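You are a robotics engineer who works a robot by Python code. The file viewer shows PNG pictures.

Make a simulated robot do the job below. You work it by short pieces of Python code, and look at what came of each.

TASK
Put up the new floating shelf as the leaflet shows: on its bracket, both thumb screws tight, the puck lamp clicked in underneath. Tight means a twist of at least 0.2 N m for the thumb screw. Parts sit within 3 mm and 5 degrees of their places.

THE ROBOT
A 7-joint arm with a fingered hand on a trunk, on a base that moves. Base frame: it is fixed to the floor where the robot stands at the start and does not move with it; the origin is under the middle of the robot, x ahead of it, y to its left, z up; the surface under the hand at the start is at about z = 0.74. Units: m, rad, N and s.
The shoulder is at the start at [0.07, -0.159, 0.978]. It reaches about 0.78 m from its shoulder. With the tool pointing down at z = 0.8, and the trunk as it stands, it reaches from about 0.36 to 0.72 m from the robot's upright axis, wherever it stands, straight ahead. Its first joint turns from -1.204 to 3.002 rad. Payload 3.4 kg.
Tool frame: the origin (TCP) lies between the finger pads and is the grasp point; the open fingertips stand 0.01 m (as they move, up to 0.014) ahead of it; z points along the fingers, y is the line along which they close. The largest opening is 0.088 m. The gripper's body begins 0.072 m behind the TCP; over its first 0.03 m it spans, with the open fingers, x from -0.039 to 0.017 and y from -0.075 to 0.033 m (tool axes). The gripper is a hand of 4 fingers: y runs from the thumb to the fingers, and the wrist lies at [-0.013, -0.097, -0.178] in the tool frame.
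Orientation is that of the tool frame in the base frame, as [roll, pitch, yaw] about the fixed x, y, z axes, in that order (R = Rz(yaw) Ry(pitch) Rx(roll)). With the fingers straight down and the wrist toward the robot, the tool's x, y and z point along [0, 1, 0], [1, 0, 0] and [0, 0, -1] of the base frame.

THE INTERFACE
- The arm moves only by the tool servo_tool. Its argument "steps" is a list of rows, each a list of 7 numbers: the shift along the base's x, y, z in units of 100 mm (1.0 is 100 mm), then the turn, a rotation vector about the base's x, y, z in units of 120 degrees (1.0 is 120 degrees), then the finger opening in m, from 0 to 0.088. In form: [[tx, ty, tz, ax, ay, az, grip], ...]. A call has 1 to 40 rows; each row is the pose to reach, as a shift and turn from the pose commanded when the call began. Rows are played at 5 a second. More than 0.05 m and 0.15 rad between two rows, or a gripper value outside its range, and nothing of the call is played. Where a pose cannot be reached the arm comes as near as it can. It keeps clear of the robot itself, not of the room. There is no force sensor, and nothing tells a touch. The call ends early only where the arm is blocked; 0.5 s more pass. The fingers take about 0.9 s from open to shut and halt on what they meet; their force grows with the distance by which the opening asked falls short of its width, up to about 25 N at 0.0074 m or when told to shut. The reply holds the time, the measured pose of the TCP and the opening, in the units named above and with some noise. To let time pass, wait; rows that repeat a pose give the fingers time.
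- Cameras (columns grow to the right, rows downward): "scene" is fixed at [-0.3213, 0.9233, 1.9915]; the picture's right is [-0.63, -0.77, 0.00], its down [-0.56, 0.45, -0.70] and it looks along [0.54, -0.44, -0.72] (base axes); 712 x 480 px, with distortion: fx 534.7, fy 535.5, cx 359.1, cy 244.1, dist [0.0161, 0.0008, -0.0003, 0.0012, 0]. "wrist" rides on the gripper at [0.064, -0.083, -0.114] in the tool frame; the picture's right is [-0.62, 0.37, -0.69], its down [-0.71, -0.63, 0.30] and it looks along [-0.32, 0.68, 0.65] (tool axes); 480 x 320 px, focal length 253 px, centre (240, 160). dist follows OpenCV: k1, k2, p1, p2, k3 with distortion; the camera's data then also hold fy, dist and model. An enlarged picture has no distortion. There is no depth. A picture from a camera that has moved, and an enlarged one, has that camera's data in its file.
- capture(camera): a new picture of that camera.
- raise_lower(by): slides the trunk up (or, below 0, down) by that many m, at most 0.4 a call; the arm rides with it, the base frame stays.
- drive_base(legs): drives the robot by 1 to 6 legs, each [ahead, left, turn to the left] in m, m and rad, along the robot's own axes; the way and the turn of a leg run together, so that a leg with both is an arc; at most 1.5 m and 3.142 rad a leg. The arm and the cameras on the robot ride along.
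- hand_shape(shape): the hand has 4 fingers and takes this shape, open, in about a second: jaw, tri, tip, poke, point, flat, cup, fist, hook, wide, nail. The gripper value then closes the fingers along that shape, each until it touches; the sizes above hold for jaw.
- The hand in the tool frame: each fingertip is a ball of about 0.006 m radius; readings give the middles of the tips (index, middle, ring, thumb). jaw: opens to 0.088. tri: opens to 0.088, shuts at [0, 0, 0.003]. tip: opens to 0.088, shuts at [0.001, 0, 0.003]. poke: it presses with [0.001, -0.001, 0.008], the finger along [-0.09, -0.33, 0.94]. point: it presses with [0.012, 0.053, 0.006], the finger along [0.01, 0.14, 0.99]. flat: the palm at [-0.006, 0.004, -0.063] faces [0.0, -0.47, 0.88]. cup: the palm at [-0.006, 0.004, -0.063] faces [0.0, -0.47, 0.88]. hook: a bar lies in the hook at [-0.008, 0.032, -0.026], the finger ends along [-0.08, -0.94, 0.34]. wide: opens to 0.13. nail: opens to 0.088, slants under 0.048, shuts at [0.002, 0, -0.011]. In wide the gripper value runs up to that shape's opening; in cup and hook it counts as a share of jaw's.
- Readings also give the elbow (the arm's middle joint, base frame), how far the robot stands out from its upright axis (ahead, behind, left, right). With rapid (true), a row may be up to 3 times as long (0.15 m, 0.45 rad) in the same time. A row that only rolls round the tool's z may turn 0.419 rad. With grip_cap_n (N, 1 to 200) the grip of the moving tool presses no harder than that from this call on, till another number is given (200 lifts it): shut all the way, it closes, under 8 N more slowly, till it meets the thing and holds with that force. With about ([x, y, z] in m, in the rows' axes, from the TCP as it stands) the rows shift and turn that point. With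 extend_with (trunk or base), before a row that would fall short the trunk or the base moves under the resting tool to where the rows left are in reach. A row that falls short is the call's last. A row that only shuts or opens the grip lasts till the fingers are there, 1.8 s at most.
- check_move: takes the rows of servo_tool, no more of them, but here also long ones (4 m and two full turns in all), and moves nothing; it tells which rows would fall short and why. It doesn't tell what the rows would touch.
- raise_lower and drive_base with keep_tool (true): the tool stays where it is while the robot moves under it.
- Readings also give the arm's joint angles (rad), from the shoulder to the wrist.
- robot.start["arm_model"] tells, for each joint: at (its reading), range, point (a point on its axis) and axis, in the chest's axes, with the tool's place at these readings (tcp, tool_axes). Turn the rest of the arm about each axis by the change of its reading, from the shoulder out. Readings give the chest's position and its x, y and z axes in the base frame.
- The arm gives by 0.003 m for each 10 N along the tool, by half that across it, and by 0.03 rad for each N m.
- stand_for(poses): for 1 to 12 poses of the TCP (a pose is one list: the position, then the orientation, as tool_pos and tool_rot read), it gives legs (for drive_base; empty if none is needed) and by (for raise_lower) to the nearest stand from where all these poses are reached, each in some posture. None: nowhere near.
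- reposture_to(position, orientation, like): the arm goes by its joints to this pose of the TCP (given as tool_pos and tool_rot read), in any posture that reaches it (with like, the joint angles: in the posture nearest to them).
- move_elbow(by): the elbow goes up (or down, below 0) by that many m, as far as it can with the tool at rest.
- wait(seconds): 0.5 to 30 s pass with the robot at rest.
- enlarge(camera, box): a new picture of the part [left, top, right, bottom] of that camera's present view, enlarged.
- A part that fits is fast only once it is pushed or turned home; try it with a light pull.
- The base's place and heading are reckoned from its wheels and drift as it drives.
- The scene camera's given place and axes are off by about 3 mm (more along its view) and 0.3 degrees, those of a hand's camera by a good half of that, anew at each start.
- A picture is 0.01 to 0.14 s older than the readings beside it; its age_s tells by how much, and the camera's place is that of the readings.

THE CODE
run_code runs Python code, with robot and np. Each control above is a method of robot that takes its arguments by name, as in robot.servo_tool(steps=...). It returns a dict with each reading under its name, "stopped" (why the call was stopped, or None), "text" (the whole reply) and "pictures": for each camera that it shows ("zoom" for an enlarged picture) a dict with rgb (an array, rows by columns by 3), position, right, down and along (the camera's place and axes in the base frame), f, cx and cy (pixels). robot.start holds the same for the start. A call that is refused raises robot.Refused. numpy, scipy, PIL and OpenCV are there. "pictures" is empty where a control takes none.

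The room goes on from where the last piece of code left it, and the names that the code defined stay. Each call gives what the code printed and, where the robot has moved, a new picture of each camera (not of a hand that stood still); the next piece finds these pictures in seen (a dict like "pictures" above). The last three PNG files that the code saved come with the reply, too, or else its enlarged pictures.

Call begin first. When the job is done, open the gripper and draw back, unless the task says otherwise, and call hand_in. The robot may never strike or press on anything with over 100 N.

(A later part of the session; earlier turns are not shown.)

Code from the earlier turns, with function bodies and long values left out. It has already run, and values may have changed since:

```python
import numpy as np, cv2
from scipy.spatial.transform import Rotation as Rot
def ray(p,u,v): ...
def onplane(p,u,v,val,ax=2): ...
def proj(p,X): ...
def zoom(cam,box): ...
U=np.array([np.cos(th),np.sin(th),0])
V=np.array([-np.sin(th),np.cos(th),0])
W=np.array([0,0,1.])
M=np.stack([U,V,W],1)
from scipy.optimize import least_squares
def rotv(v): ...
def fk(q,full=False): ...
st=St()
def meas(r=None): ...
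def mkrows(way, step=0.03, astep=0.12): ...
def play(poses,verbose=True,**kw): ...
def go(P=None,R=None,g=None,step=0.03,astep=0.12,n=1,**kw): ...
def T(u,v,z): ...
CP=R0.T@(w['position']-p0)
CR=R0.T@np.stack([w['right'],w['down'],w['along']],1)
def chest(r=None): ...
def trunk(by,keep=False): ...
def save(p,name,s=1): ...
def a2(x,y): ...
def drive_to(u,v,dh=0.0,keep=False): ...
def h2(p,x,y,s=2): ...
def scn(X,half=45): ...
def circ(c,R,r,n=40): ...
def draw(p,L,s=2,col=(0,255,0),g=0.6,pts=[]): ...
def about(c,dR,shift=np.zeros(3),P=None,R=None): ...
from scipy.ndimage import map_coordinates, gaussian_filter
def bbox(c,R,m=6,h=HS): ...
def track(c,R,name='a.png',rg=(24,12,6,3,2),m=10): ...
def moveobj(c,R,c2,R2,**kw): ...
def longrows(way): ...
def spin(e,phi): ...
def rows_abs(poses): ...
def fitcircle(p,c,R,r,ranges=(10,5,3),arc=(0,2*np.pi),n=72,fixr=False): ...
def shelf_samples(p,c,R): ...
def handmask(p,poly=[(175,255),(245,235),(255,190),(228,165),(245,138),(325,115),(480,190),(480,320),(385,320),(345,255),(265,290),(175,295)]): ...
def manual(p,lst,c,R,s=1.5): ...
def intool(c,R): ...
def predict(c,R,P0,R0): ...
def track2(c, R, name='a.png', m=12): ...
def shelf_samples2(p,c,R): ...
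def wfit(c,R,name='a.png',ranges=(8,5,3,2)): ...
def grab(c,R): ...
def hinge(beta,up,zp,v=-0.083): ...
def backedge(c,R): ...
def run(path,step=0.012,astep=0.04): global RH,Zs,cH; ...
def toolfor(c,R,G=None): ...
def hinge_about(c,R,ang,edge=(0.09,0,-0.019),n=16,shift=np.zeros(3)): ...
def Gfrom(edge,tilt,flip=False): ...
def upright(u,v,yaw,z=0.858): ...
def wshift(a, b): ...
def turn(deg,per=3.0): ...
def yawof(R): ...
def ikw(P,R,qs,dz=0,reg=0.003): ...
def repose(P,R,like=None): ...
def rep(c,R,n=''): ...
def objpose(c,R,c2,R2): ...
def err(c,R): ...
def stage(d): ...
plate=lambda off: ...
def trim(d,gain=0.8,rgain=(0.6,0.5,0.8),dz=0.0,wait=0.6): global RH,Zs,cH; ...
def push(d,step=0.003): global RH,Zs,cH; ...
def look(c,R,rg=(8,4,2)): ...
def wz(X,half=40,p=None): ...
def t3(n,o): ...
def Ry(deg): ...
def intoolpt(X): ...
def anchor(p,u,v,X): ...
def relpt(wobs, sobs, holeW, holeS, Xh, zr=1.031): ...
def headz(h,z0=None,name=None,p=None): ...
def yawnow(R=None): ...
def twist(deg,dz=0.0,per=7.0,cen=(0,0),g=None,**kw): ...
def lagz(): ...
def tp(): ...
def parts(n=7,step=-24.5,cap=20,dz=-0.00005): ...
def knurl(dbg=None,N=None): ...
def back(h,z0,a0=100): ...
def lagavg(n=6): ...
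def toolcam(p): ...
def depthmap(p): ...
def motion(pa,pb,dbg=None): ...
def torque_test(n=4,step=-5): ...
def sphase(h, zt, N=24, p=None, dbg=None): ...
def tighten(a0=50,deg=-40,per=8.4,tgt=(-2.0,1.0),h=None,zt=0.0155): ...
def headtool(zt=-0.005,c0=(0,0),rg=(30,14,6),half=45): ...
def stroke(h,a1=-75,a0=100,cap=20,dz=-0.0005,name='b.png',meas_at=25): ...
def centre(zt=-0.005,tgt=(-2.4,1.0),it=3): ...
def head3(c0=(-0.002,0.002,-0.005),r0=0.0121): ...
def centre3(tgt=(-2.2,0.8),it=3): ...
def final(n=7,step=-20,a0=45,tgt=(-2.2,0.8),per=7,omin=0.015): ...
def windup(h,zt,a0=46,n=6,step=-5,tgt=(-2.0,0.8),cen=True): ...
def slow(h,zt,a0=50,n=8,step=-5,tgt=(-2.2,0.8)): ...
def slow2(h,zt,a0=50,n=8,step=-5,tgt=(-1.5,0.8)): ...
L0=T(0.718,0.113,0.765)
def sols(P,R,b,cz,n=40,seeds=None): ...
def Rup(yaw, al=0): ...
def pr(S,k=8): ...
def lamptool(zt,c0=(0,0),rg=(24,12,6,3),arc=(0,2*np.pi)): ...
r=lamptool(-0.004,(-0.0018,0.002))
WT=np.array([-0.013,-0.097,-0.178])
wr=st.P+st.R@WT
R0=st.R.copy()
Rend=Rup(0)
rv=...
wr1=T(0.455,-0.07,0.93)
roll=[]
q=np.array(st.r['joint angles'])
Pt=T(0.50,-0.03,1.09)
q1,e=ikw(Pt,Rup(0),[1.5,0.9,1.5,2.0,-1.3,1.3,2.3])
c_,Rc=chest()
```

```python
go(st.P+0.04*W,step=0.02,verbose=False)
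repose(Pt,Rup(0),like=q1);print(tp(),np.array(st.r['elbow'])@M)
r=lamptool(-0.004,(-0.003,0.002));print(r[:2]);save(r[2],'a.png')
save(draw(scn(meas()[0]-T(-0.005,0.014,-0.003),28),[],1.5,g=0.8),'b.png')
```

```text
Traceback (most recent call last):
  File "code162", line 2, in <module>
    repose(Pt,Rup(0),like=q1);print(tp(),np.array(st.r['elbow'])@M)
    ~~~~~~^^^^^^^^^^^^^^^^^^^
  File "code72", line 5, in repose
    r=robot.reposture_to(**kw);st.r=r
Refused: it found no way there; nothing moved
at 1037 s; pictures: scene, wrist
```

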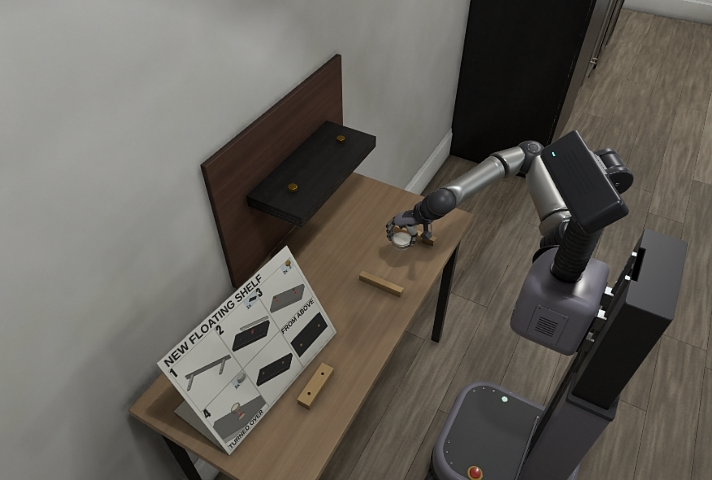

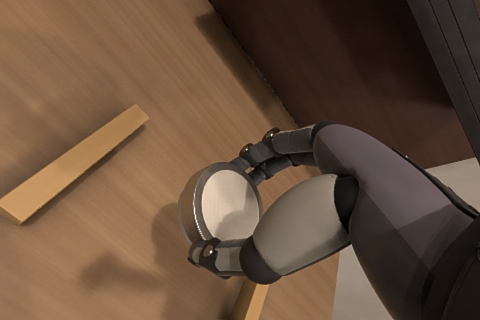

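```python
q=np.array(st.r['joint angles']);c_,Rc=chest()
for s in (0.33,0.66,1.0):
    qq=q+(q1-q)*s;a,b=fk(qq);P_,R_=(Rc@a+c_,Rc@b) if s<1 else (Pt,Rup(0))
    u_,_,v_=np.linalg.svd(R_);R_=u_@v_
    repose(P_,R_,like=qq);print(tp(),np.array(st.r['elbow'])@M)
r=lamptool(-0.004,(-0.003,0.002));print(r[:2]);save(r[2],'a.png')
save(draw(scn(meas()[0]-T(-0.005,0.014,-0.003),28),[],1.5,g=0.8),'b.png')
```

```text
t 1038.6 uvz [0.4466 0.1423 0.9298] cmd-err mm [0.5 0.5 0.1] deg [ 0.1   0.07 -0.03] open 0.043 q [ 1.83  0.88  1.25  2.04 -1.73 -0.29  1.56] stop None
[[7.7, 32.3, 3.2], [-7.0, 32.2, 2.8], [0.6, -30.2, 1.5]] [ 0.2324 -0.2779  1.0626]
Traceback (most recent call last):
  File "code163", line 5, in <module>
    repose(P_,R_,like=qq);print(tp(),np.array(st.r['elbow'])@M)
    ~~~~~~^^^^^^^^^^^^^^^
  File "code72", line 5, in repose
    r=robot.reposture_to(**kw);st.r=r
Refused: it found no way there; nothing moved
at 1039 s; pictures: scene, wrist
```

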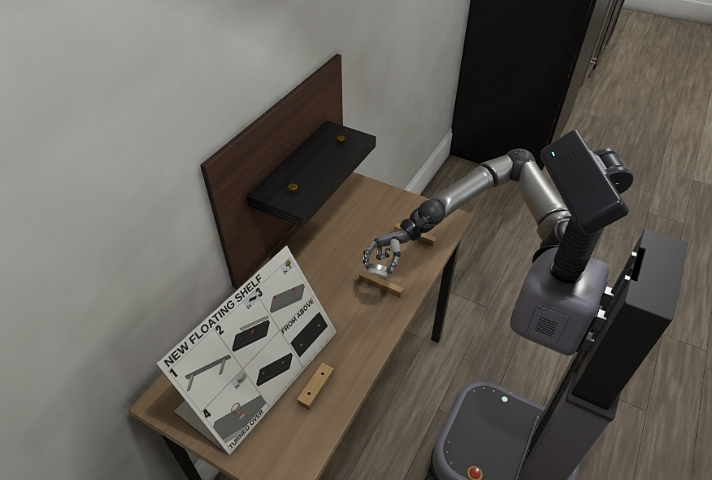

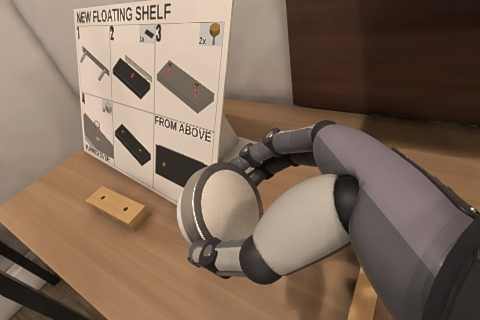

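```python
q=np.array(st.r['joint angles']);c_,Rc=chest()
def jpath(qa,qb,n):
    out=[]
    for s in np.linspace(0,1,n+1)[1:]:
        a,b=fk(qa+(qb-qa)*s);R_=Rc@b;u_,_,v_=np.linalg.svd(R_);out.append((Rc@a+c_,u_@v_))
    return out
pa=jpath(q,q1,20);print('A',robot.check_move(steps=rows_abs(pa))['text'][:330])
q2,e=ikw(Pt,Rup(0),[1.4,0.8,1.5,1.9,1.9,-1.4,-1.0]);print(q2.round(2),e)
qm=q.copy();qm[5]=-0.7;qm[4]=-1.2;qm[6]=1.1
pb=jpath(q,qm,6)+jpath(qm,q2,30)
print([(p@M).round(2).tolist() for p,_ in pb[::4]])
print('B',robot.check_move(steps=rows_abs(pb))['text'][:330])
```

```text
A every row is in reach
fingertips at the last pose, as now bent (base frame): [[0.508, 0.165, 1.093], [0.502, 0.178, 1.093], [0.464, 0.178, 1.035], [0.448, 0.148, 1.092]]
[ 1.35  0.79  1.48  1.86  1.92 -1.45 -1.07] 4.5193087606642116e-06
[[0.44, 0.14, 0.92], [0.39, 0.12, 0.88], [0.34, 0.12, 0.88], [0.29, 0.14, 0.92], [0.27, 0.14, 0.98], [0.28, 0.13, 1.04], [0.32, 0.1, 1.1], [0.38, 0.06, 1.12], [0.45, 0.01, 1.12]]
B every row is in reach
fingertips at the last pose, as now bent (base frame): [[0.507, 0.164, 1.093], [0.502, 0.178, 1.093], [0.463, 0.177, 1.035], [0.447, 0.147, 1.092]]
at 1039 s; pictures: scene, wrist
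```

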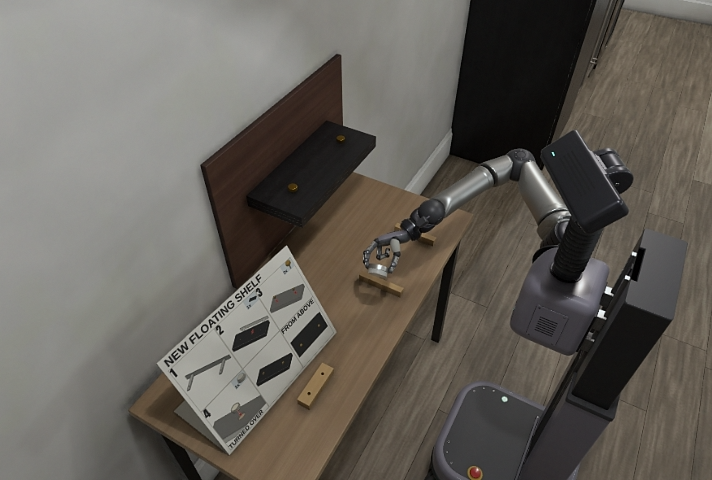

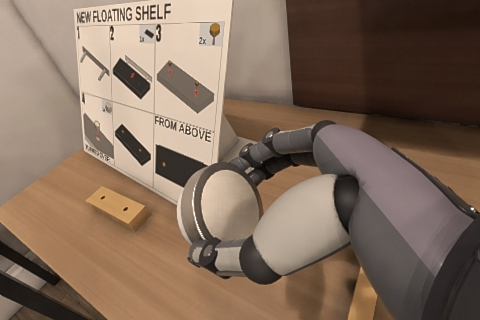

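```python
ok=play(mkrows([(P,R,None) for P,R in pb[:-1]]+[(Pt,Rup(0),None)],0.03,0.13));print(ok,tp(),np.array(st.r['elbow'])@M)
r=lamptool(-0.004,(-0.003,0.002));print(r[:2]);save(r[2],'a.png')
save(draw(scn(meas()[0]-T(-0.005,0.014,-0.003),28),[],1.5,g=0.8),'b.png')
```

```text
t 1046.6 uvz [ 0.4993 -0.0309  1.0898] cmd-err mm [-0.7 -0.9 -0.2] deg [-0.06  0.17 -0.12] open 0.0429 q [ 0.76  0.67  2.21  1.87  1.6  -1.02 -1.17] stop None
True [[8.4, 31.1, 2.7], [-7.0, 32.2, 2.8], [0.6, -30.2, 1.5]] [ 0.2071 -0.2357  0.8643]
(array([  5.2,  -4.3, -13.1]), (46, 1.07))
at 1047 s; pictures: scene, wrist, a.png, b.png
```

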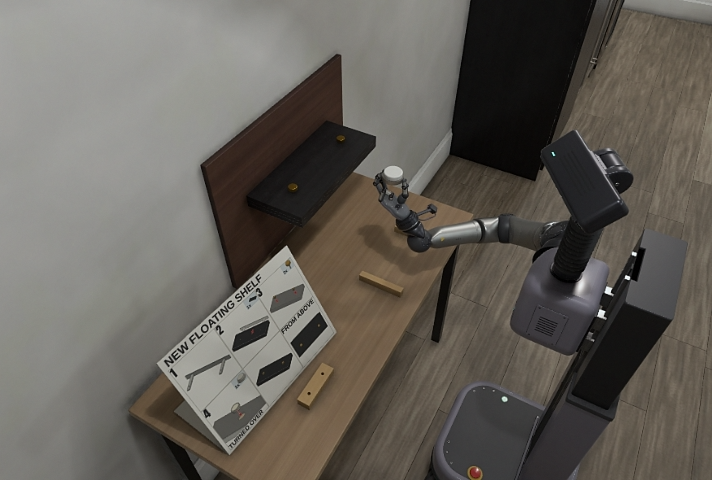

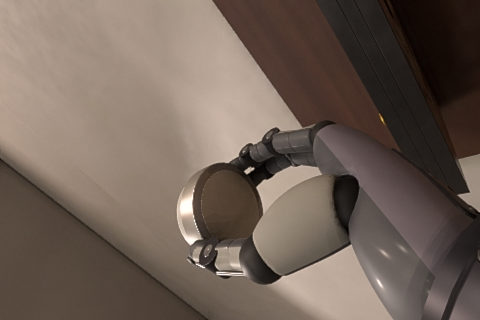

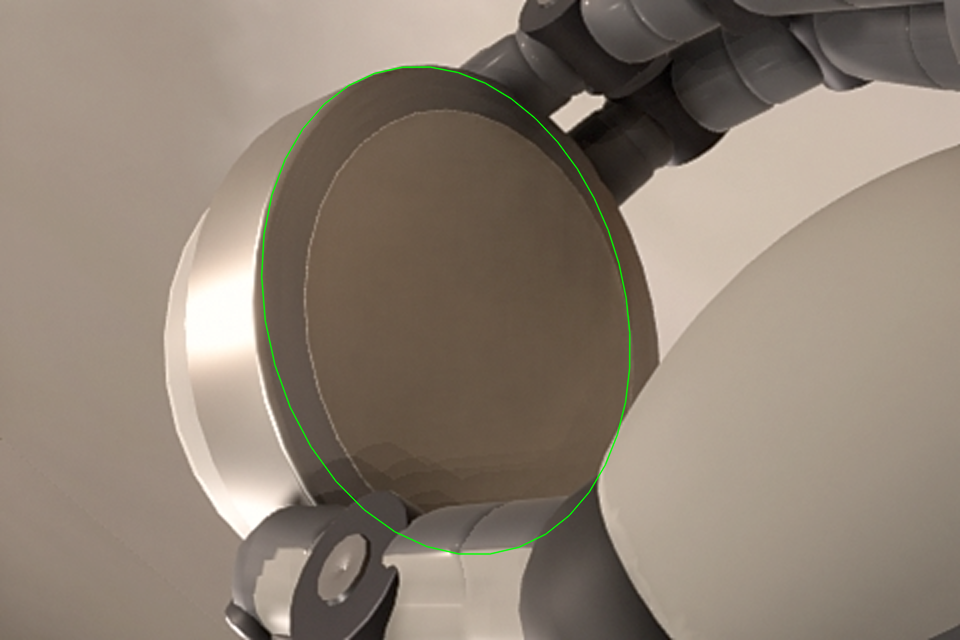

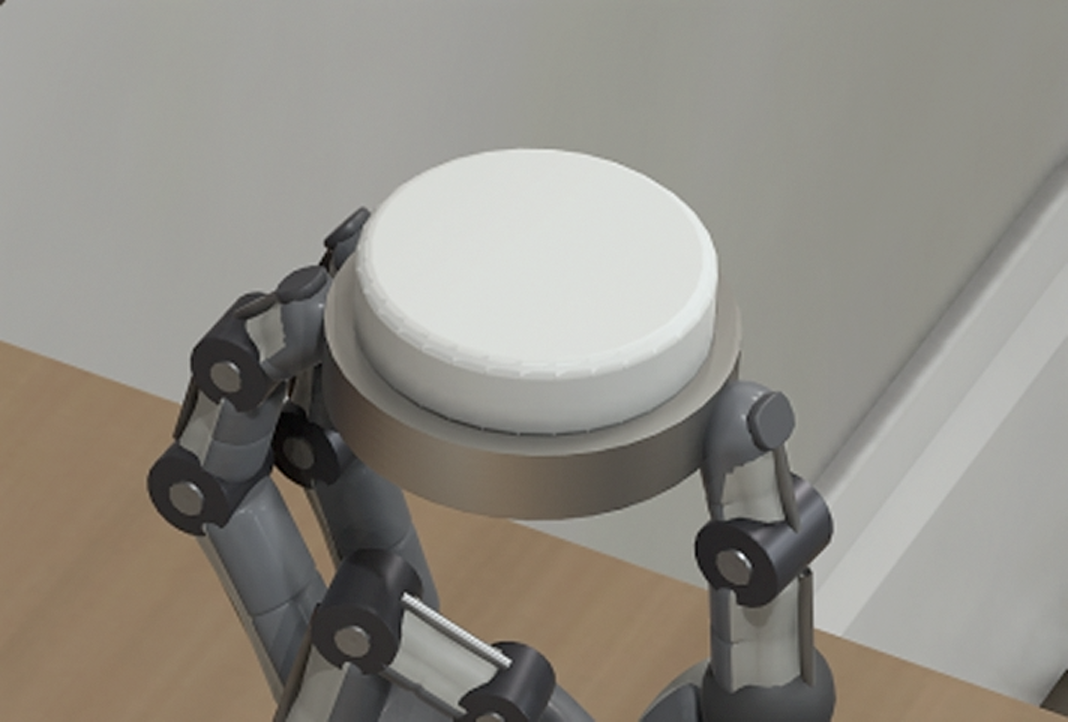

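```python
Pm,Rm_=meas();p=scn(Pm-T(-0.005,0.014,-0.003),28)
LT=np.array([-0.0038,0.0023,-0.0044]) # lens centre in tool
c0=onplane(*h2(p,533,333,1.5),(Pm+Rm_@(LT+[0,0,0.0125]))[2]+0.003)
print((Pm+Rm_@(LT+[0,0,0.0125])-c0)@M)
Rv=np.stack([p['right'],p['down'],p['along']],1);ft=np.array(st.r['fingertips'])
lines=[circ(c0,M,0.0293),circ(c0-0.0125*W,M,0.0293),circ(c0,M,0.025),circ(c0+0.010*W,M,0.025),circ(c0+0.012*W,M,0.023)]
pts=[c0+Rm_@np.array([ft[i][0]+0.002,ft[i][1]-0.001+np.sign(ft[i][1])*0.003,0]) for i in (0,1,3)]
save(draw(p,lines+[circ(x,Rv,0.0006) for x in pts],1.5,g=0.8),'b.png')
pw=toolcam(zoom('wrist',[160,140,290,260]))
save(draw(pw,[circ(LT,np.eye(3),0.02362),circ(LT,np.eye(3),0.0293),circ(LT+[0,0,0.0125],np.eye(3),0.0293),circ(LT+[0,0,0.0225],np.eye(3),0.025)],2,g=0.8),'a.png')
```

```text
[-0.0035  0.0154 -0.003 ]
at 1047 s; pictures: b.png, a.png
```

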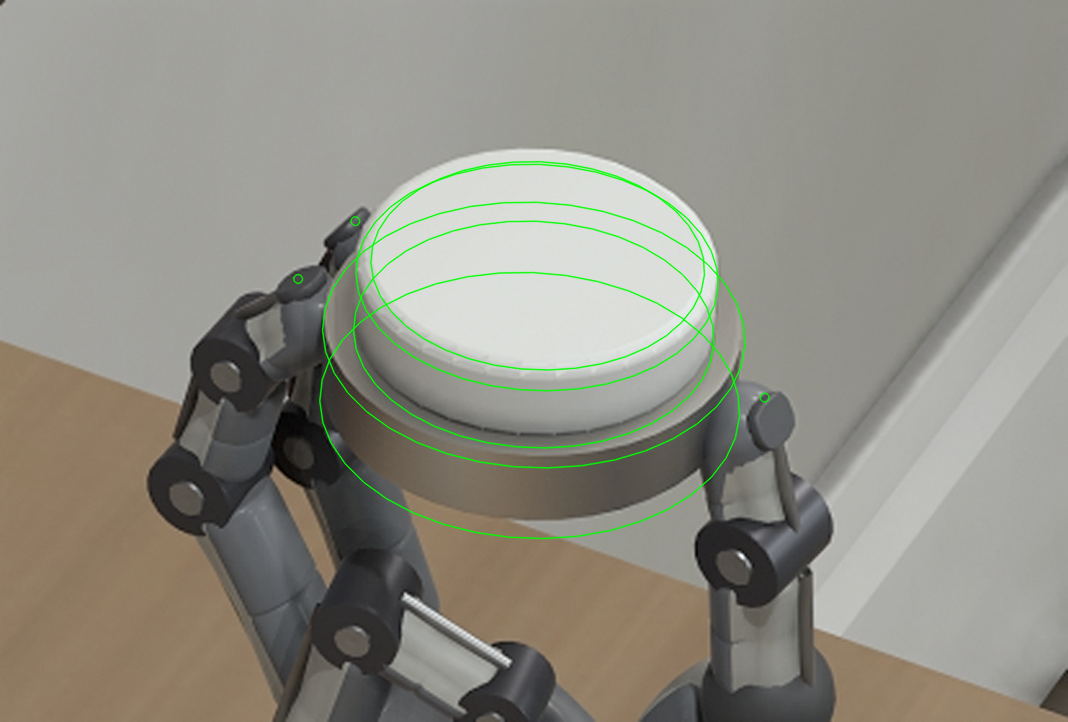

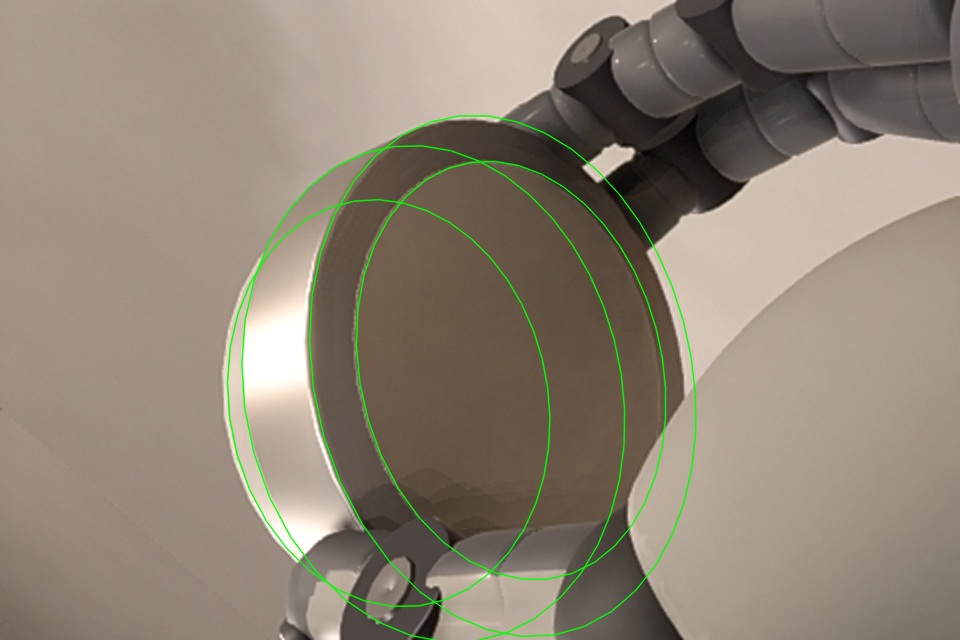

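```python
go(None,Rup(24),astep=0.1);robot.wait(seconds=0.5)
Pm,Rm_=meas();X=Pm+Rm_@(LT+[0,0,0.012])-T(-0.0035,0.0135,-0.003)
p=scn(X,22)
ct,rt,et=fitcircle(p,X+0.0105*W,M,0.025,ranges=(24,12,6,3),arc=(np.radians(-160),np.radians(30)));print(ct@M,rt,et)
cseat=ct-0.0105*W
cb,rb,eb=fitcircle(p,cseat,M,0.025,ranges=(12,6,3),arc=(np.radians(50),np.radians(180)),fixr=True);print(cb@M,rb,eb)
Rv=np.stack([p['right'],p['down'],p['along']],1);ft=np.array(st.r['fingertips'])
pts=[cb+Rm_@np.array([ft[i][0]+0.001,ft[i][1]-0.001+np.sign(ft[i][1])*k,0]) for i in (0,1,3) for k in (0,0.003,0.006)]
save(draw(p,[circ(cb,M,0.029),circ(cb-0.012*W,M,0.029),circ(cb,M,0.025)]+[circ(x,Rv,0.0004) for x in pts],2,g=0.8),'b.png')
```

```text
t 1048.2 uvz [ 0.5006 -0.029   1.0906] cmd-err mm [0.6 1.  0.6] deg [-0.08  0.03 -0.12] open 0.0429 q [ 0.83  0.82  2.13  1.87  1.46 -0.89 -0.61] stop None
[ 0.5064 -0.045   1.1117] 0.024591285658564634 (72, 0.54)
[ 0.5066 -0.0452  1.1012] 0.025 (71, 0.25)
at 1049 s; pictures: scene, wrist, b.png
```

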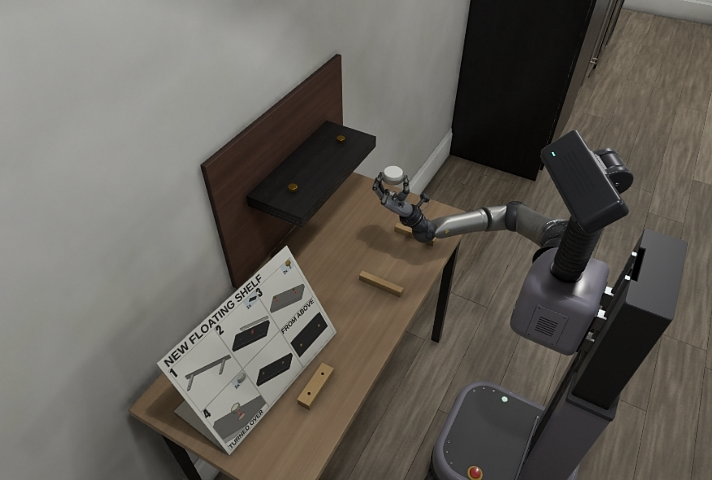

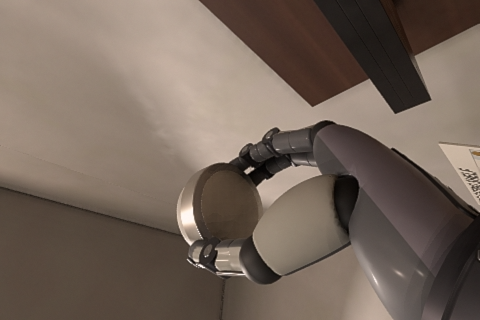

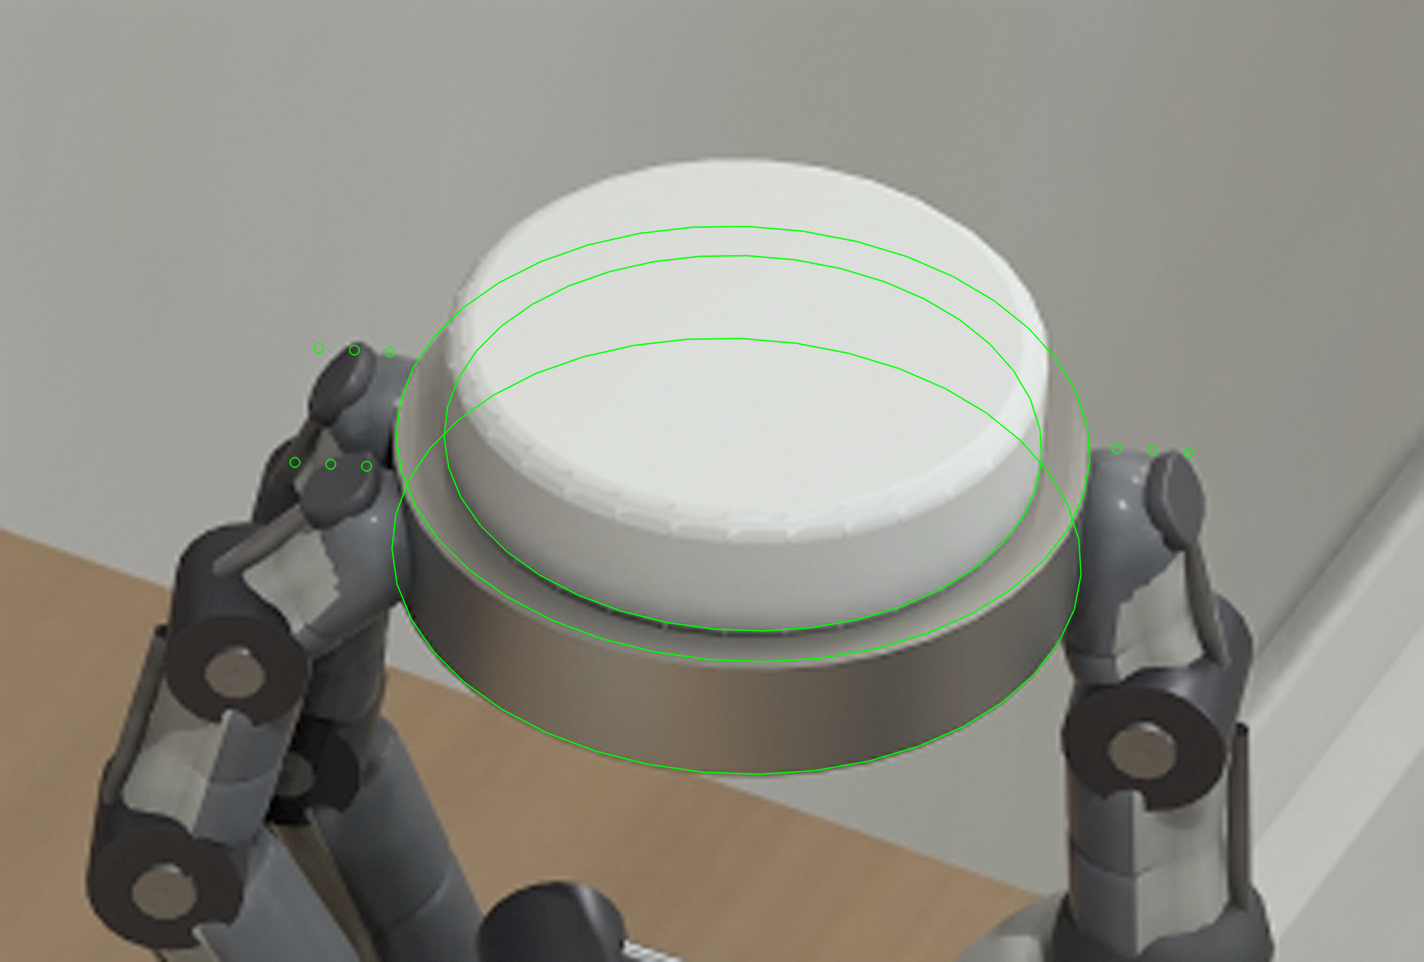

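```python
def stat():
    Pm,Rm_=meas();print('   elbow',(np.array(st.r['elbow'])@M).round(3),'wrist',((Pm+Rm_@WT)@M).round(3),'chest',(chest()[0]@M).round(3),'lamp top',round(max((Pm+Rm_@(LT+[0,s*0.025,0.024]))[2] for s in(-1,1)),4))
go(None,Rup(0),astep=0.1,verbose=False);trunk(0.035)
go(T(0.55,-0.045,1.02),Rup(0,15),step=0.025);stat()
go(T(0.575,-0.045,0.965),Rup(0,15),step=0.02);stat()
drive_to(0.12,0.06,keep=True);stat()
```

```text
t 1051.2 uvz [ 0.4991 -0.0309  1.1236] cmd-err mm [0. 0. 0.] deg [0. 0. 0.] open 0.0426 q [ 0.76  0.67  2.21  1.87  1.61 -1.02 -1.17] stop None
t 1052.8 uvz [ 0.5507 -0.0426  1.0206] cmd-err mm [0.7 2.4 0.6] deg [-0.23 -0.33 -0.01] open 0.0422 q [ 0.69  0.66  2.14  1.71  1.68 -0.99 -1.08] stop None
   elbow [ 0.198 -0.232  0.88 ] wrist [ 0.412 -0.03   0.873] chest [-0.033  0.078  1.054] lamp top 1.0453
t 1054.0 uvz [ 0.577  -0.0437  0.9662] cmd-err mm [2.  1.3 1.2] deg [-0.23 -0.45 -0.01] open 0.042 q [ 0.71  0.57  2.07  1.44  1.53 -1.05 -0.88] stop None
   elbow [ 0.212 -0.209  0.874] wrist [ 0.438 -0.031  0.818] chest [-0.033  0.078  1.054] lamp top 0.9909
t 1057.8 uvz [ 0.5797 -0.0435  0.9674] cmd-err mm [0. 0. 0.] deg [0. 0. 0.] open 0.0422 q [ 0.4   0.78  2.04  2.03  1.51 -1.23 -1.2 ] stop None
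base (array([0.1193, 0.0601]), np.float64(0.004027564561247532))
   elbow [ 0.286 -0.276  0.86 ] wrist [ 0.441 -0.031  0.82 ] chest [0.121 0.059 1.056] lamp top 0.9921
at 1058 s; pictures: scene, wrist
```

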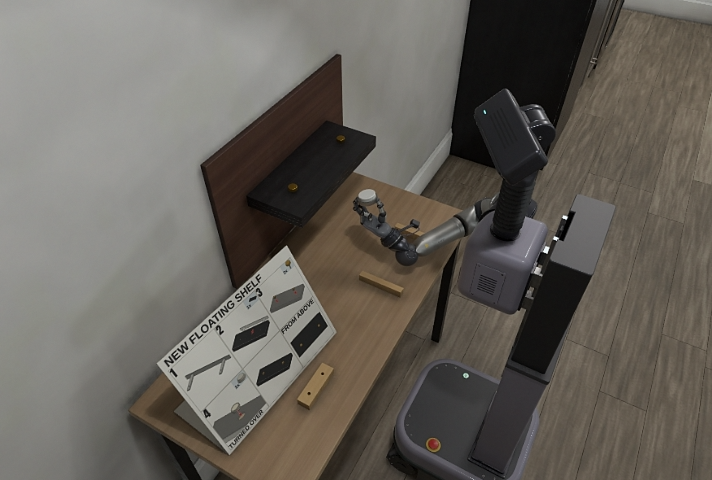

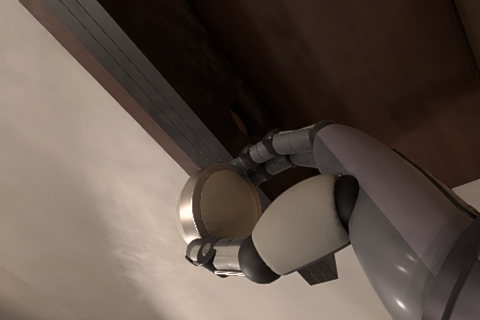

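```python
go(T(0.60,-0.045,0.945),Rup(0,15),step=0.012);stat()
go(T(0.665,-0.045,0.945),Rup(0,15),step=0.015);stat();robot.wait(seconds=0.5)
Rs=T(0.7534,-0.059,0.9946);Rr=Rs+T(-0.0035,0.0135,-0.003)
p1=wz(Rr,60);save(draw(p1,[circ(Rr,M,0.0257)],2,g=0.5),'a.png')
```

```text
t 1058.9 uvz [ 0.6    -0.0441  0.9451] cmd-err mm [-0.   0.9  0.1] deg [-0.    0.24  0.16] open 0.0421 q [ 0.42  0.73  2.03  1.9   1.5  -1.23 -1.12] stop None
   elbow [ 0.294 -0.265  0.856] wrist [ 0.46  -0.031  0.799] chest [0.121 0.059 1.056] lamp top 0.97
t 1060.4 uvz [ 0.6627 -0.0428  0.9431] cmd-err mm [-2.3  2.2 -1.9] deg [-0.06  0.24  0.22] open 0.0421 q [ 0.55  0.63  2.04  1.67  1.52 -1.16 -1.01] stop None
   elbow [ 0.331 -0.245  0.859] wrist [ 0.522 -0.03   0.797] chest [0.121 0.059 1.056] lamp top 0.968
at 1061 s; pictures: scene, wrist, a.png
```

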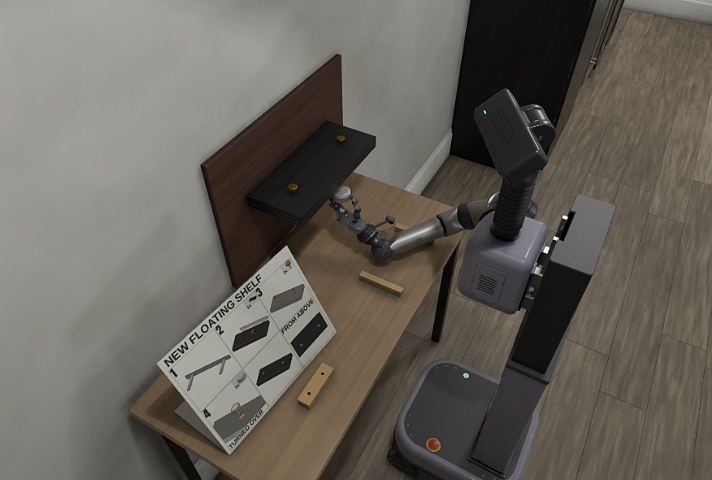

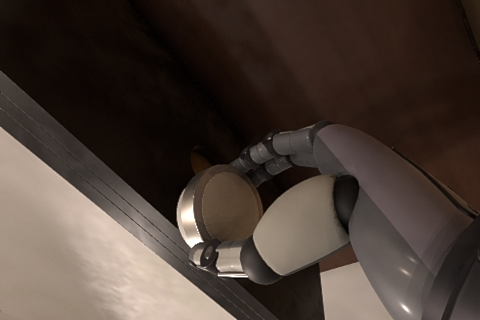

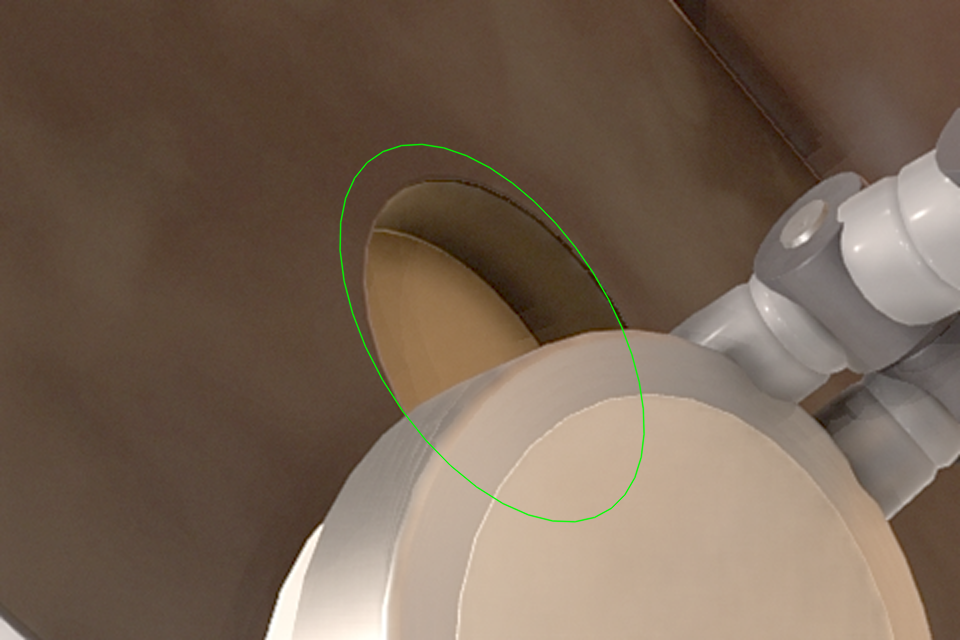

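```python
c1,r1,e1=fitcircle(p1,Rr+0.007*V,M,0.0257,ranges=(16,8,4),arc=(np.radians(170),np.radians(360)),fixr=True);print(c1@M,r1,e1)
go(T(0.755,-0.04,0.945),Rup(0,15),step=0.015);stat()
go(T(0.765,-0.005,0.948),Rup(0,10),step=0.012);stat();robot.wait(seconds=0.5)
p2=wz(c1,75);save(draw(p2,[circ(c1,M,0.0257)],2,g=0.5),'a.png');save(draw(p1,[circ(c1,M,0.0257)],1.3,g=0.5),'b.png')
```

```text
[ 0.7481 -0.0407  0.9916] 0.0257 (61, 0.57)
t 1062.7 uvz [ 0.7553 -0.0401  0.942 ] cmd-err mm [ 0.3 -0.1 -3. ] deg [0.06 0.07 0.1 ] open 0.0427 q [ 0.76  0.42  2.02  1.21  1.48 -1.08 -0.78] stop None
   elbow [ 0.381 -0.192  0.874] wrist [ 0.615 -0.027  0.795] chest [0.121 0.059 1.057] lamp top 0.9668
t 1064.0 uvz [ 0.7655 -0.0052  0.9458] cmd-err mm [ 0.5 -0.2 -2.2] deg [-0.11  0.26 -0.01] open 0.0427 q [ 0.84  0.26  1.98  0.97  1.39 -1.17 -0.7 ] stop None
   elbow [ 0.407 -0.145  0.879] wrist [0.638 0.007 0.788] chest [0.121 0.06  1.057] lamp top 0.9691
at 1065 s; pictures: scene, wrist, a.png, b.png
```

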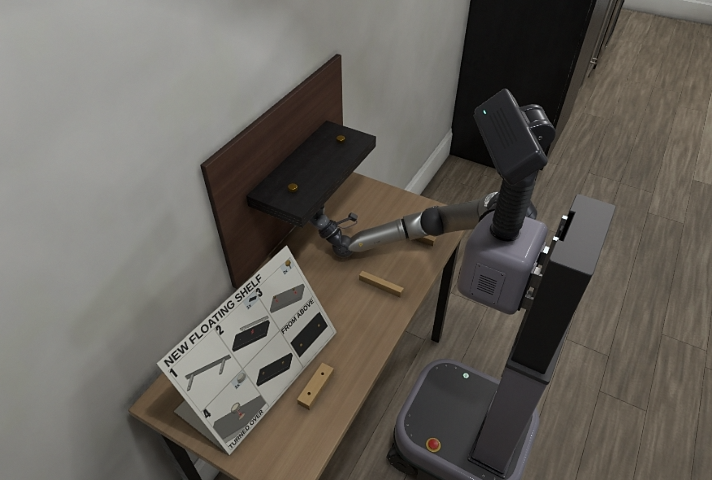

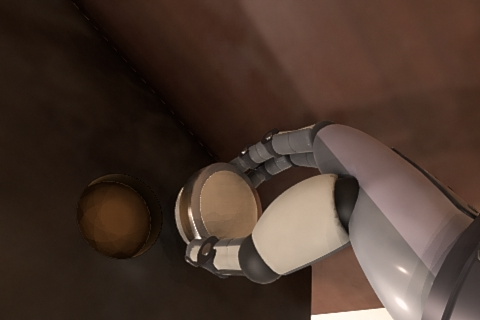

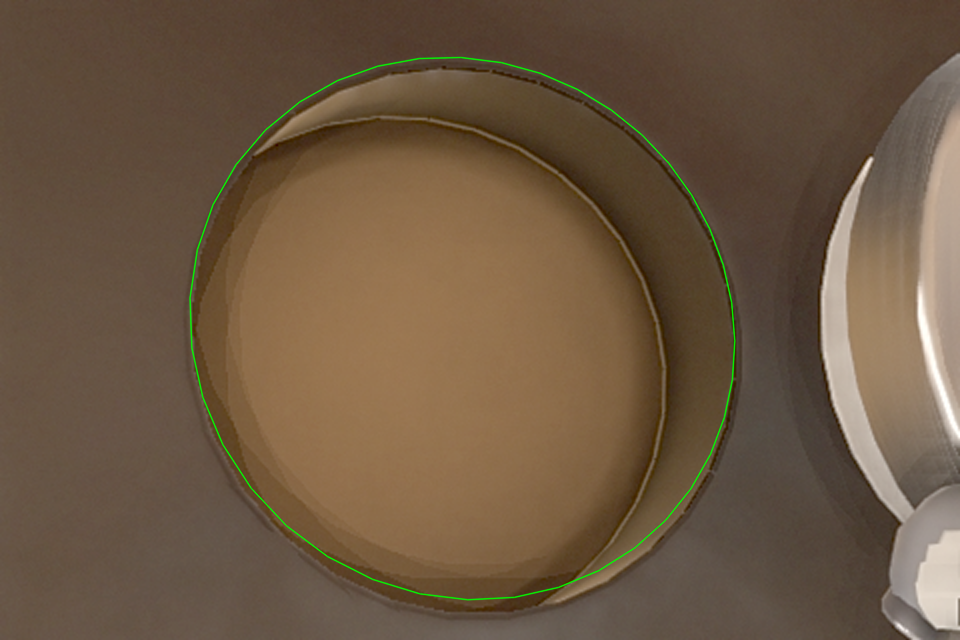

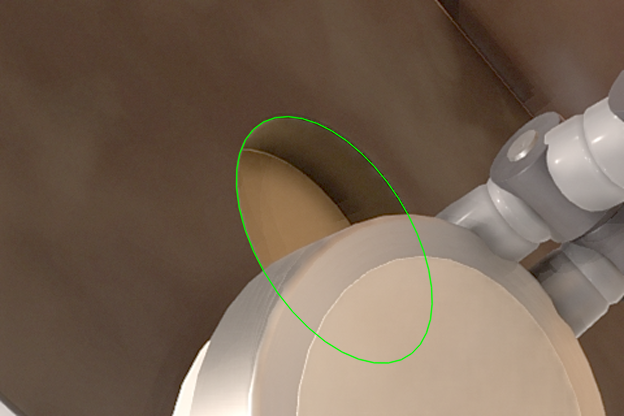

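```python
c2,r2,e2=fitcircle(p2,c1-0.001*U,M,0.0257,ranges=(8,5,3));o=np.array(p2['position']);print(c2@M,r2,e2,(o+(c2-o)*0.0257/r2)@M)
Rr=o+(c2-o)*0.0257/r2;Rr=(Rr+c2)/2
save(draw(p2,[circ(c2,M,r2)],1.3,g=0.5),'b.png')
Ru=Rup(0);Pal=Rr-0.008*W-Ru@(LT+[0,0,0.024]);print('aligned',Pal@M,(Pal+Ru@WT)@M)
go((Pal+st.P)/2+0.0*W,Rup(0,5),step=0.008,verbose=False);go(Pal,Ru,step=0.006);stat();robot.wait(seconds=0.5)
p3=zoom('wrist',[120,140,290,280]);save(draw(p3,[circ(Rr,M,0.0257)],2,g=0.5),'a.png')
```

```text
[ 0.7472 -0.0399  0.9916] 0.025446930521402185 (72, 0.38) [ 0.7481 -0.0397  0.993 ]
aligned [ 0.7453 -0.0436  0.9647] [ 0.6483 -0.0306  0.7867]
t 1067.0 uvz [ 0.7453 -0.0417  0.9636] cmd-err mm [-0.   1.9 -1.1] deg [-0.17 -0.11  0.05] open 0.0423 q [ 0.86  0.32  1.96  0.94  1.3  -1.32 -0.58] stop None
   elbow [ 0.404 -0.159  0.887] wrist [ 0.649 -0.029  0.785] chest [0.121 0.059 1.057] lamp top 0.9832
at 1067 s; pictures: scene, wrist, b.png, a.png
```

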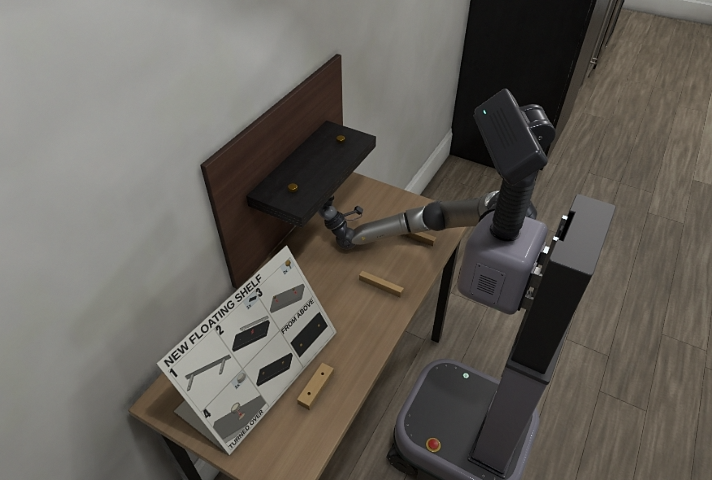

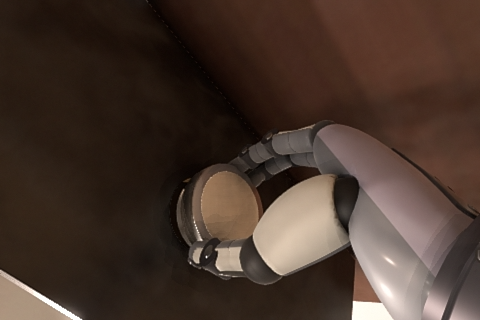

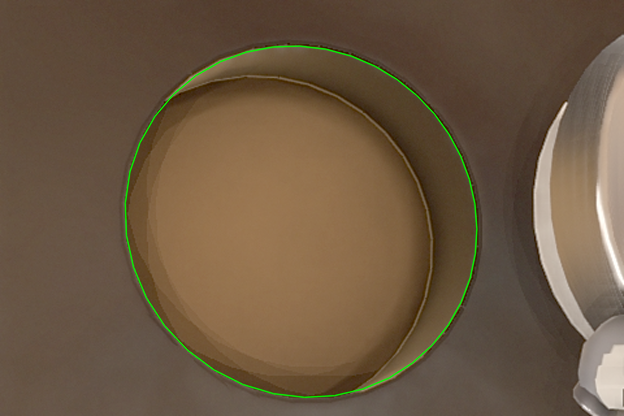

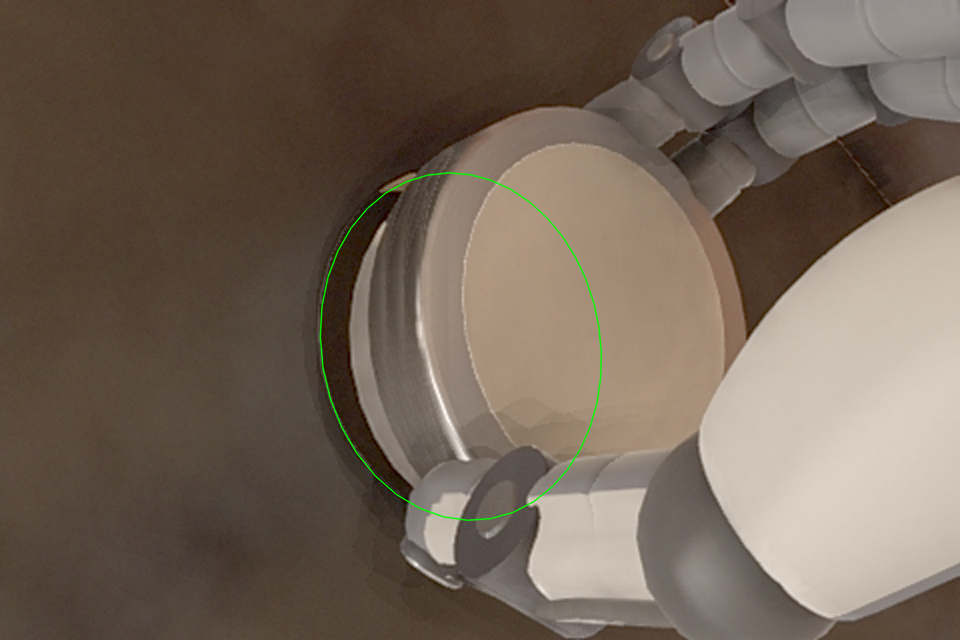

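```python
def recoff(name='a.png',gap=None,c0=None):
    p=toolcam(zoom('wrist',[150,155,240,270]));Pm,Rm_=meas()
    c=intoolpt(Rr) if c0 is None else np.array(c0)
    if gap is not None:c[2]=LT[2]+0.024+gap
    a0=np.arctan2(CP[1],CP[0])
    c,r,e=fitcircle(p,c,np.eye(3),0.0256,ranges=(12,6,3),arc=(a0-np.radians(5),a0+np.radians(92)),fixr=True,n=48)
    print('recess in tool',(c*1000).round(2),'offset from lamp',((c-LT)[:2]*1000).round(2),'gap',round((c[2]-LT[2]-0.024)*1000,2),e)
    t=np.linspace(a0-np.radians(5),a0+np.radians(92),30)
    arc=c+0.0256*np.stack([np.cos(t),np.sin(t),0*t],1)
    save(draw(p,[circ(c,np.eye(3),0.0256),circ(LT+[0,0,0.022],np.eye(3),0.025),circ(LT+[0,0,0.012],np.eye(3),0.029),circ(LT,np.eye(3),0.02362)]+[circ(x,CR,0.0003) for x in arc[[0,-1]]],2,g=0.5),name)
    return c
c=recoff()
```

```text
recess in tool [-3.39  5.51 28.71] offset from lamp [0.41 3.21] gap 9.11 (42, 0.47)
at 1067 s; pictures: a.png
```

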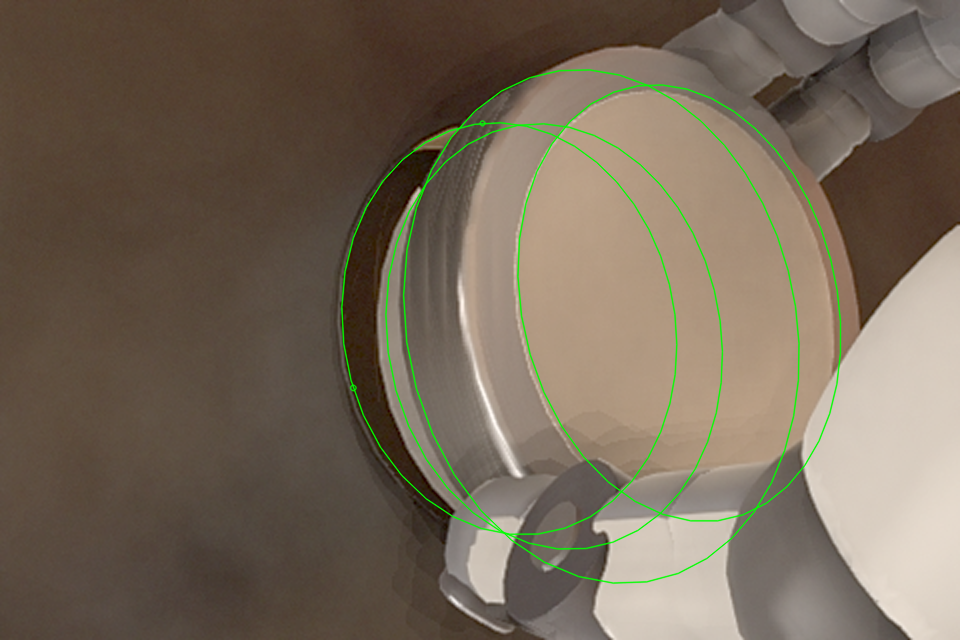

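```python
def edgepts(p,c,R,r,arc,rg,n=60,mode='abs'):
    g=gaussian_filter(np.sqrt(p['rgb'].astype(float).mean(2)+4),0.8)
    t=np.linspace(*arc,n);dirs=np.outer(np.cos(t),R[:,0])+np.outer(np.sin(t),R[:,1]);tg=np.cross(R[:,2],dirs)
    X=c+r*dirs;q=proj(p,X);d=proj(p,X+1e-4*tg)-q;d/=np.linalg.norm(d,axis=1)[:,None];nn=np.stack([-d[:,1],d[:,0]],1)
    nn*=np.sign(((proj(p,c+1.01*r*dirs)-q)*nn).sum(1))[:,None]
    s=np.arange(-rg-1,rg+1.01,0.25);pr=0
    for o in(-1.5,0,1.5):
        xy=q[:,None]+nn[:,None]*s[None,:,None]+o*d[:,None];pr=pr+map_coordinates(g,[xy[...,1],xy[...,0]],order=1,mode='nearest')/3
    gr=pr[:,8:]-pr[:,:-8];gr={'abs':np.abs(gr),'down':-gr,'up':gr}[mode];j=gr.argmax(1);ok=(j>0)&(j<gr.shape[1]-1)&(gr.max(1)>0.1)
    return (q+nn*s[4:-4][j][:,None])[ok]
def circres(p,pts,c,R,r):
    o=np.array(p['position']);d=np.array([ray(p,*x)[1] for x in pts]);X=o+d*(((c-o)@R[:,2])/(d@R[:,2]))[:,None]
    return (np.linalg.norm(X-c,axis=1)-r)*1000
a0=np.arctan2(CP[1],CP[0]);dg=np.radians
LR=np.eye(3)
def lampfit(p,verbose=True):
    global LT,LR
    for rg in(7,4):
        e1=edgepts(p,LT,LR,0.02362,(a0-dg(15),a0+dg(215)),rg,mode='down')
        e2=edgepts(p,LT+LR@[0,0,0.0222],LR,0.025,(a0-dg(25),a0+dg(45)),rg+1,n=20,mode='down')
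        def f(x):
            R=rotv([x[3]*.01,x[4]*.01,0]);c=x[:3]/1000
            return np.r_[circres(p,e1,c,R,0.02362),circres(p,e2,c+R@[0,0,0.0222],R,0.025)*0.5,x[3:]*0.05]
        s=least_squares(f,np.r_[LT*1000,0,0],loss='soft_l1',f_scale=0.1);LT=s.x[:3]/1000;LR=rotv([s.x[3]*.01,s.x[4]*.01,0])
    if verbose:print('lamp',(LT*1000).round(2),'tilt deg',np.degrees(s.x[3:]*.01).round(2),len(e1),len(e2),np.median(np.abs(s.fun)).round(3))
    return e1,e2
def recoff(name='a.png',gapz=None,arc=(-40,72)):
    p=toolcam(zoom('wrist',[160,155,280,265]));e1,e2=lampfit(p)
    c=intoolpt(Rr)
    if gapz is not None:c[2]=gapz
    for rg in(8,4):
        e3=edgepts(p,c,np.eye(3),0.0256,(a0+dg(arc[0]),a0+dg(arc[1])),rg,n=40,mode='up')
        s=least_squares(lambda x:circres(p,e3,np.r_[x/1000,c[2]],np.eye(3),0.0256),c[:2]*1000,loss='soft_l1',f_scale=0.1);c=np.r_[s.x/1000,c[2]]
    top=LT+LR@[0,0,0.024]
    print('recess in tool',(c*1000).round(2),'offset from lamp top',((c-top)*1000).round(2),len(e3),np.median(np.abs(s.fun)).round(3))
    im=draw(p,[circ(c,np.eye(3),0.0256),circ(LT+LR@[0,0,0.0222],LR,0.025),circ(LT+LR@[0,0,0.012],LR,0.029),circ(LT,LR,0.02362)],2,g=0.5)
    im=np.ascontiguousarray(im)
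    for e in(e1,e2,e3):
        for x in e:cv2.circle(im,tuple(((x+.5)*2-.5).round().astype(int).tolist()),2,(255,0,0),-1)
    save(im,name);return c-top
d=recoff()
```

```text
lamp [-3.78  1.42 -4.05] tilt deg [0.6  0.58] 59 20 0.034
recess in tool [-3.15  3.89 28.71] offset from lamp top [0.39 2.72 8.77] 37 0.212
at 1067 s; pictures: a.png
```

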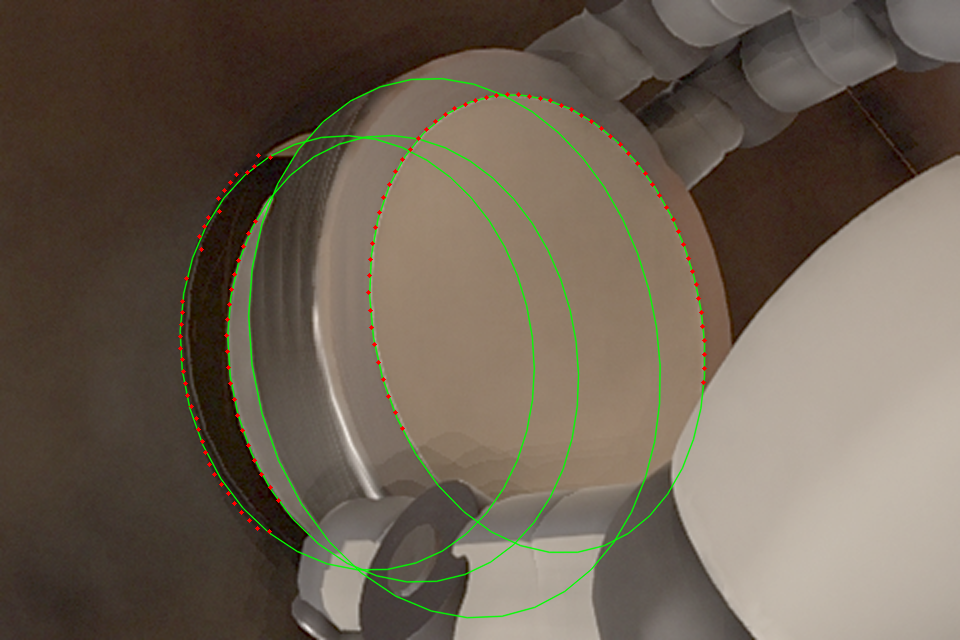

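```python
Rn=Ru@LR.T;Rn=rotv(Rot.from_matrix(Rn@Ru.T).as_rotvec()*0.7)@Ru
P2,R2=about(st.P+st.R@(LT+[0,0,0.024]),Rn@st.R.T,Ru@np.array([0.0013,0.0022,0.003]))
go(P2,R2,n=3);st.r=robot.wait(seconds=0.5);stat()
def view(name='a.png',c=None):
    p=toolcam(zoom('wrist',[160,155,250,265]));L=[]
    if c is not None:L=[circ(np.array(x),np.eye(3),0.0256) for x in c]
    im=draw(p,L,2.5,g=0.45);save(im,name);return p
p=view();lampfit(toolcam(zoom('wrist',[160,155,280,265])));top=LT+LR@[0,0,0.024]
save(draw(p,[circ(top+[0,0,g],np.eye(3),0.0256) for g in (0.002,0.006)],2.5,g=0.45),'b.png');print(intoolpt(Rr)*1000)
```

```text
t 1068.5 uvz [ 0.7472 -0.0446  0.9663] cmd-err mm [-0.2  0.5 -1.4] deg [ 0.24  0.04 -0.01] open 0.0423 q [ 0.86  0.33  1.96  0.96  1.3  -1.3  -0.58] stop None
   elbow [ 0.407 -0.165  0.888] wrist [ 0.649 -0.032  0.789] chest [0.121 0.059 1.057] lamp top 0.9865
lamp [-3.46  1.44 -3.95] tilt deg [0.59 0.58] 59 20 0.017
[-4.7744  0.2498 25.9288]
at 1069 s; pictures: scene, wrist, a.png, b.png
```

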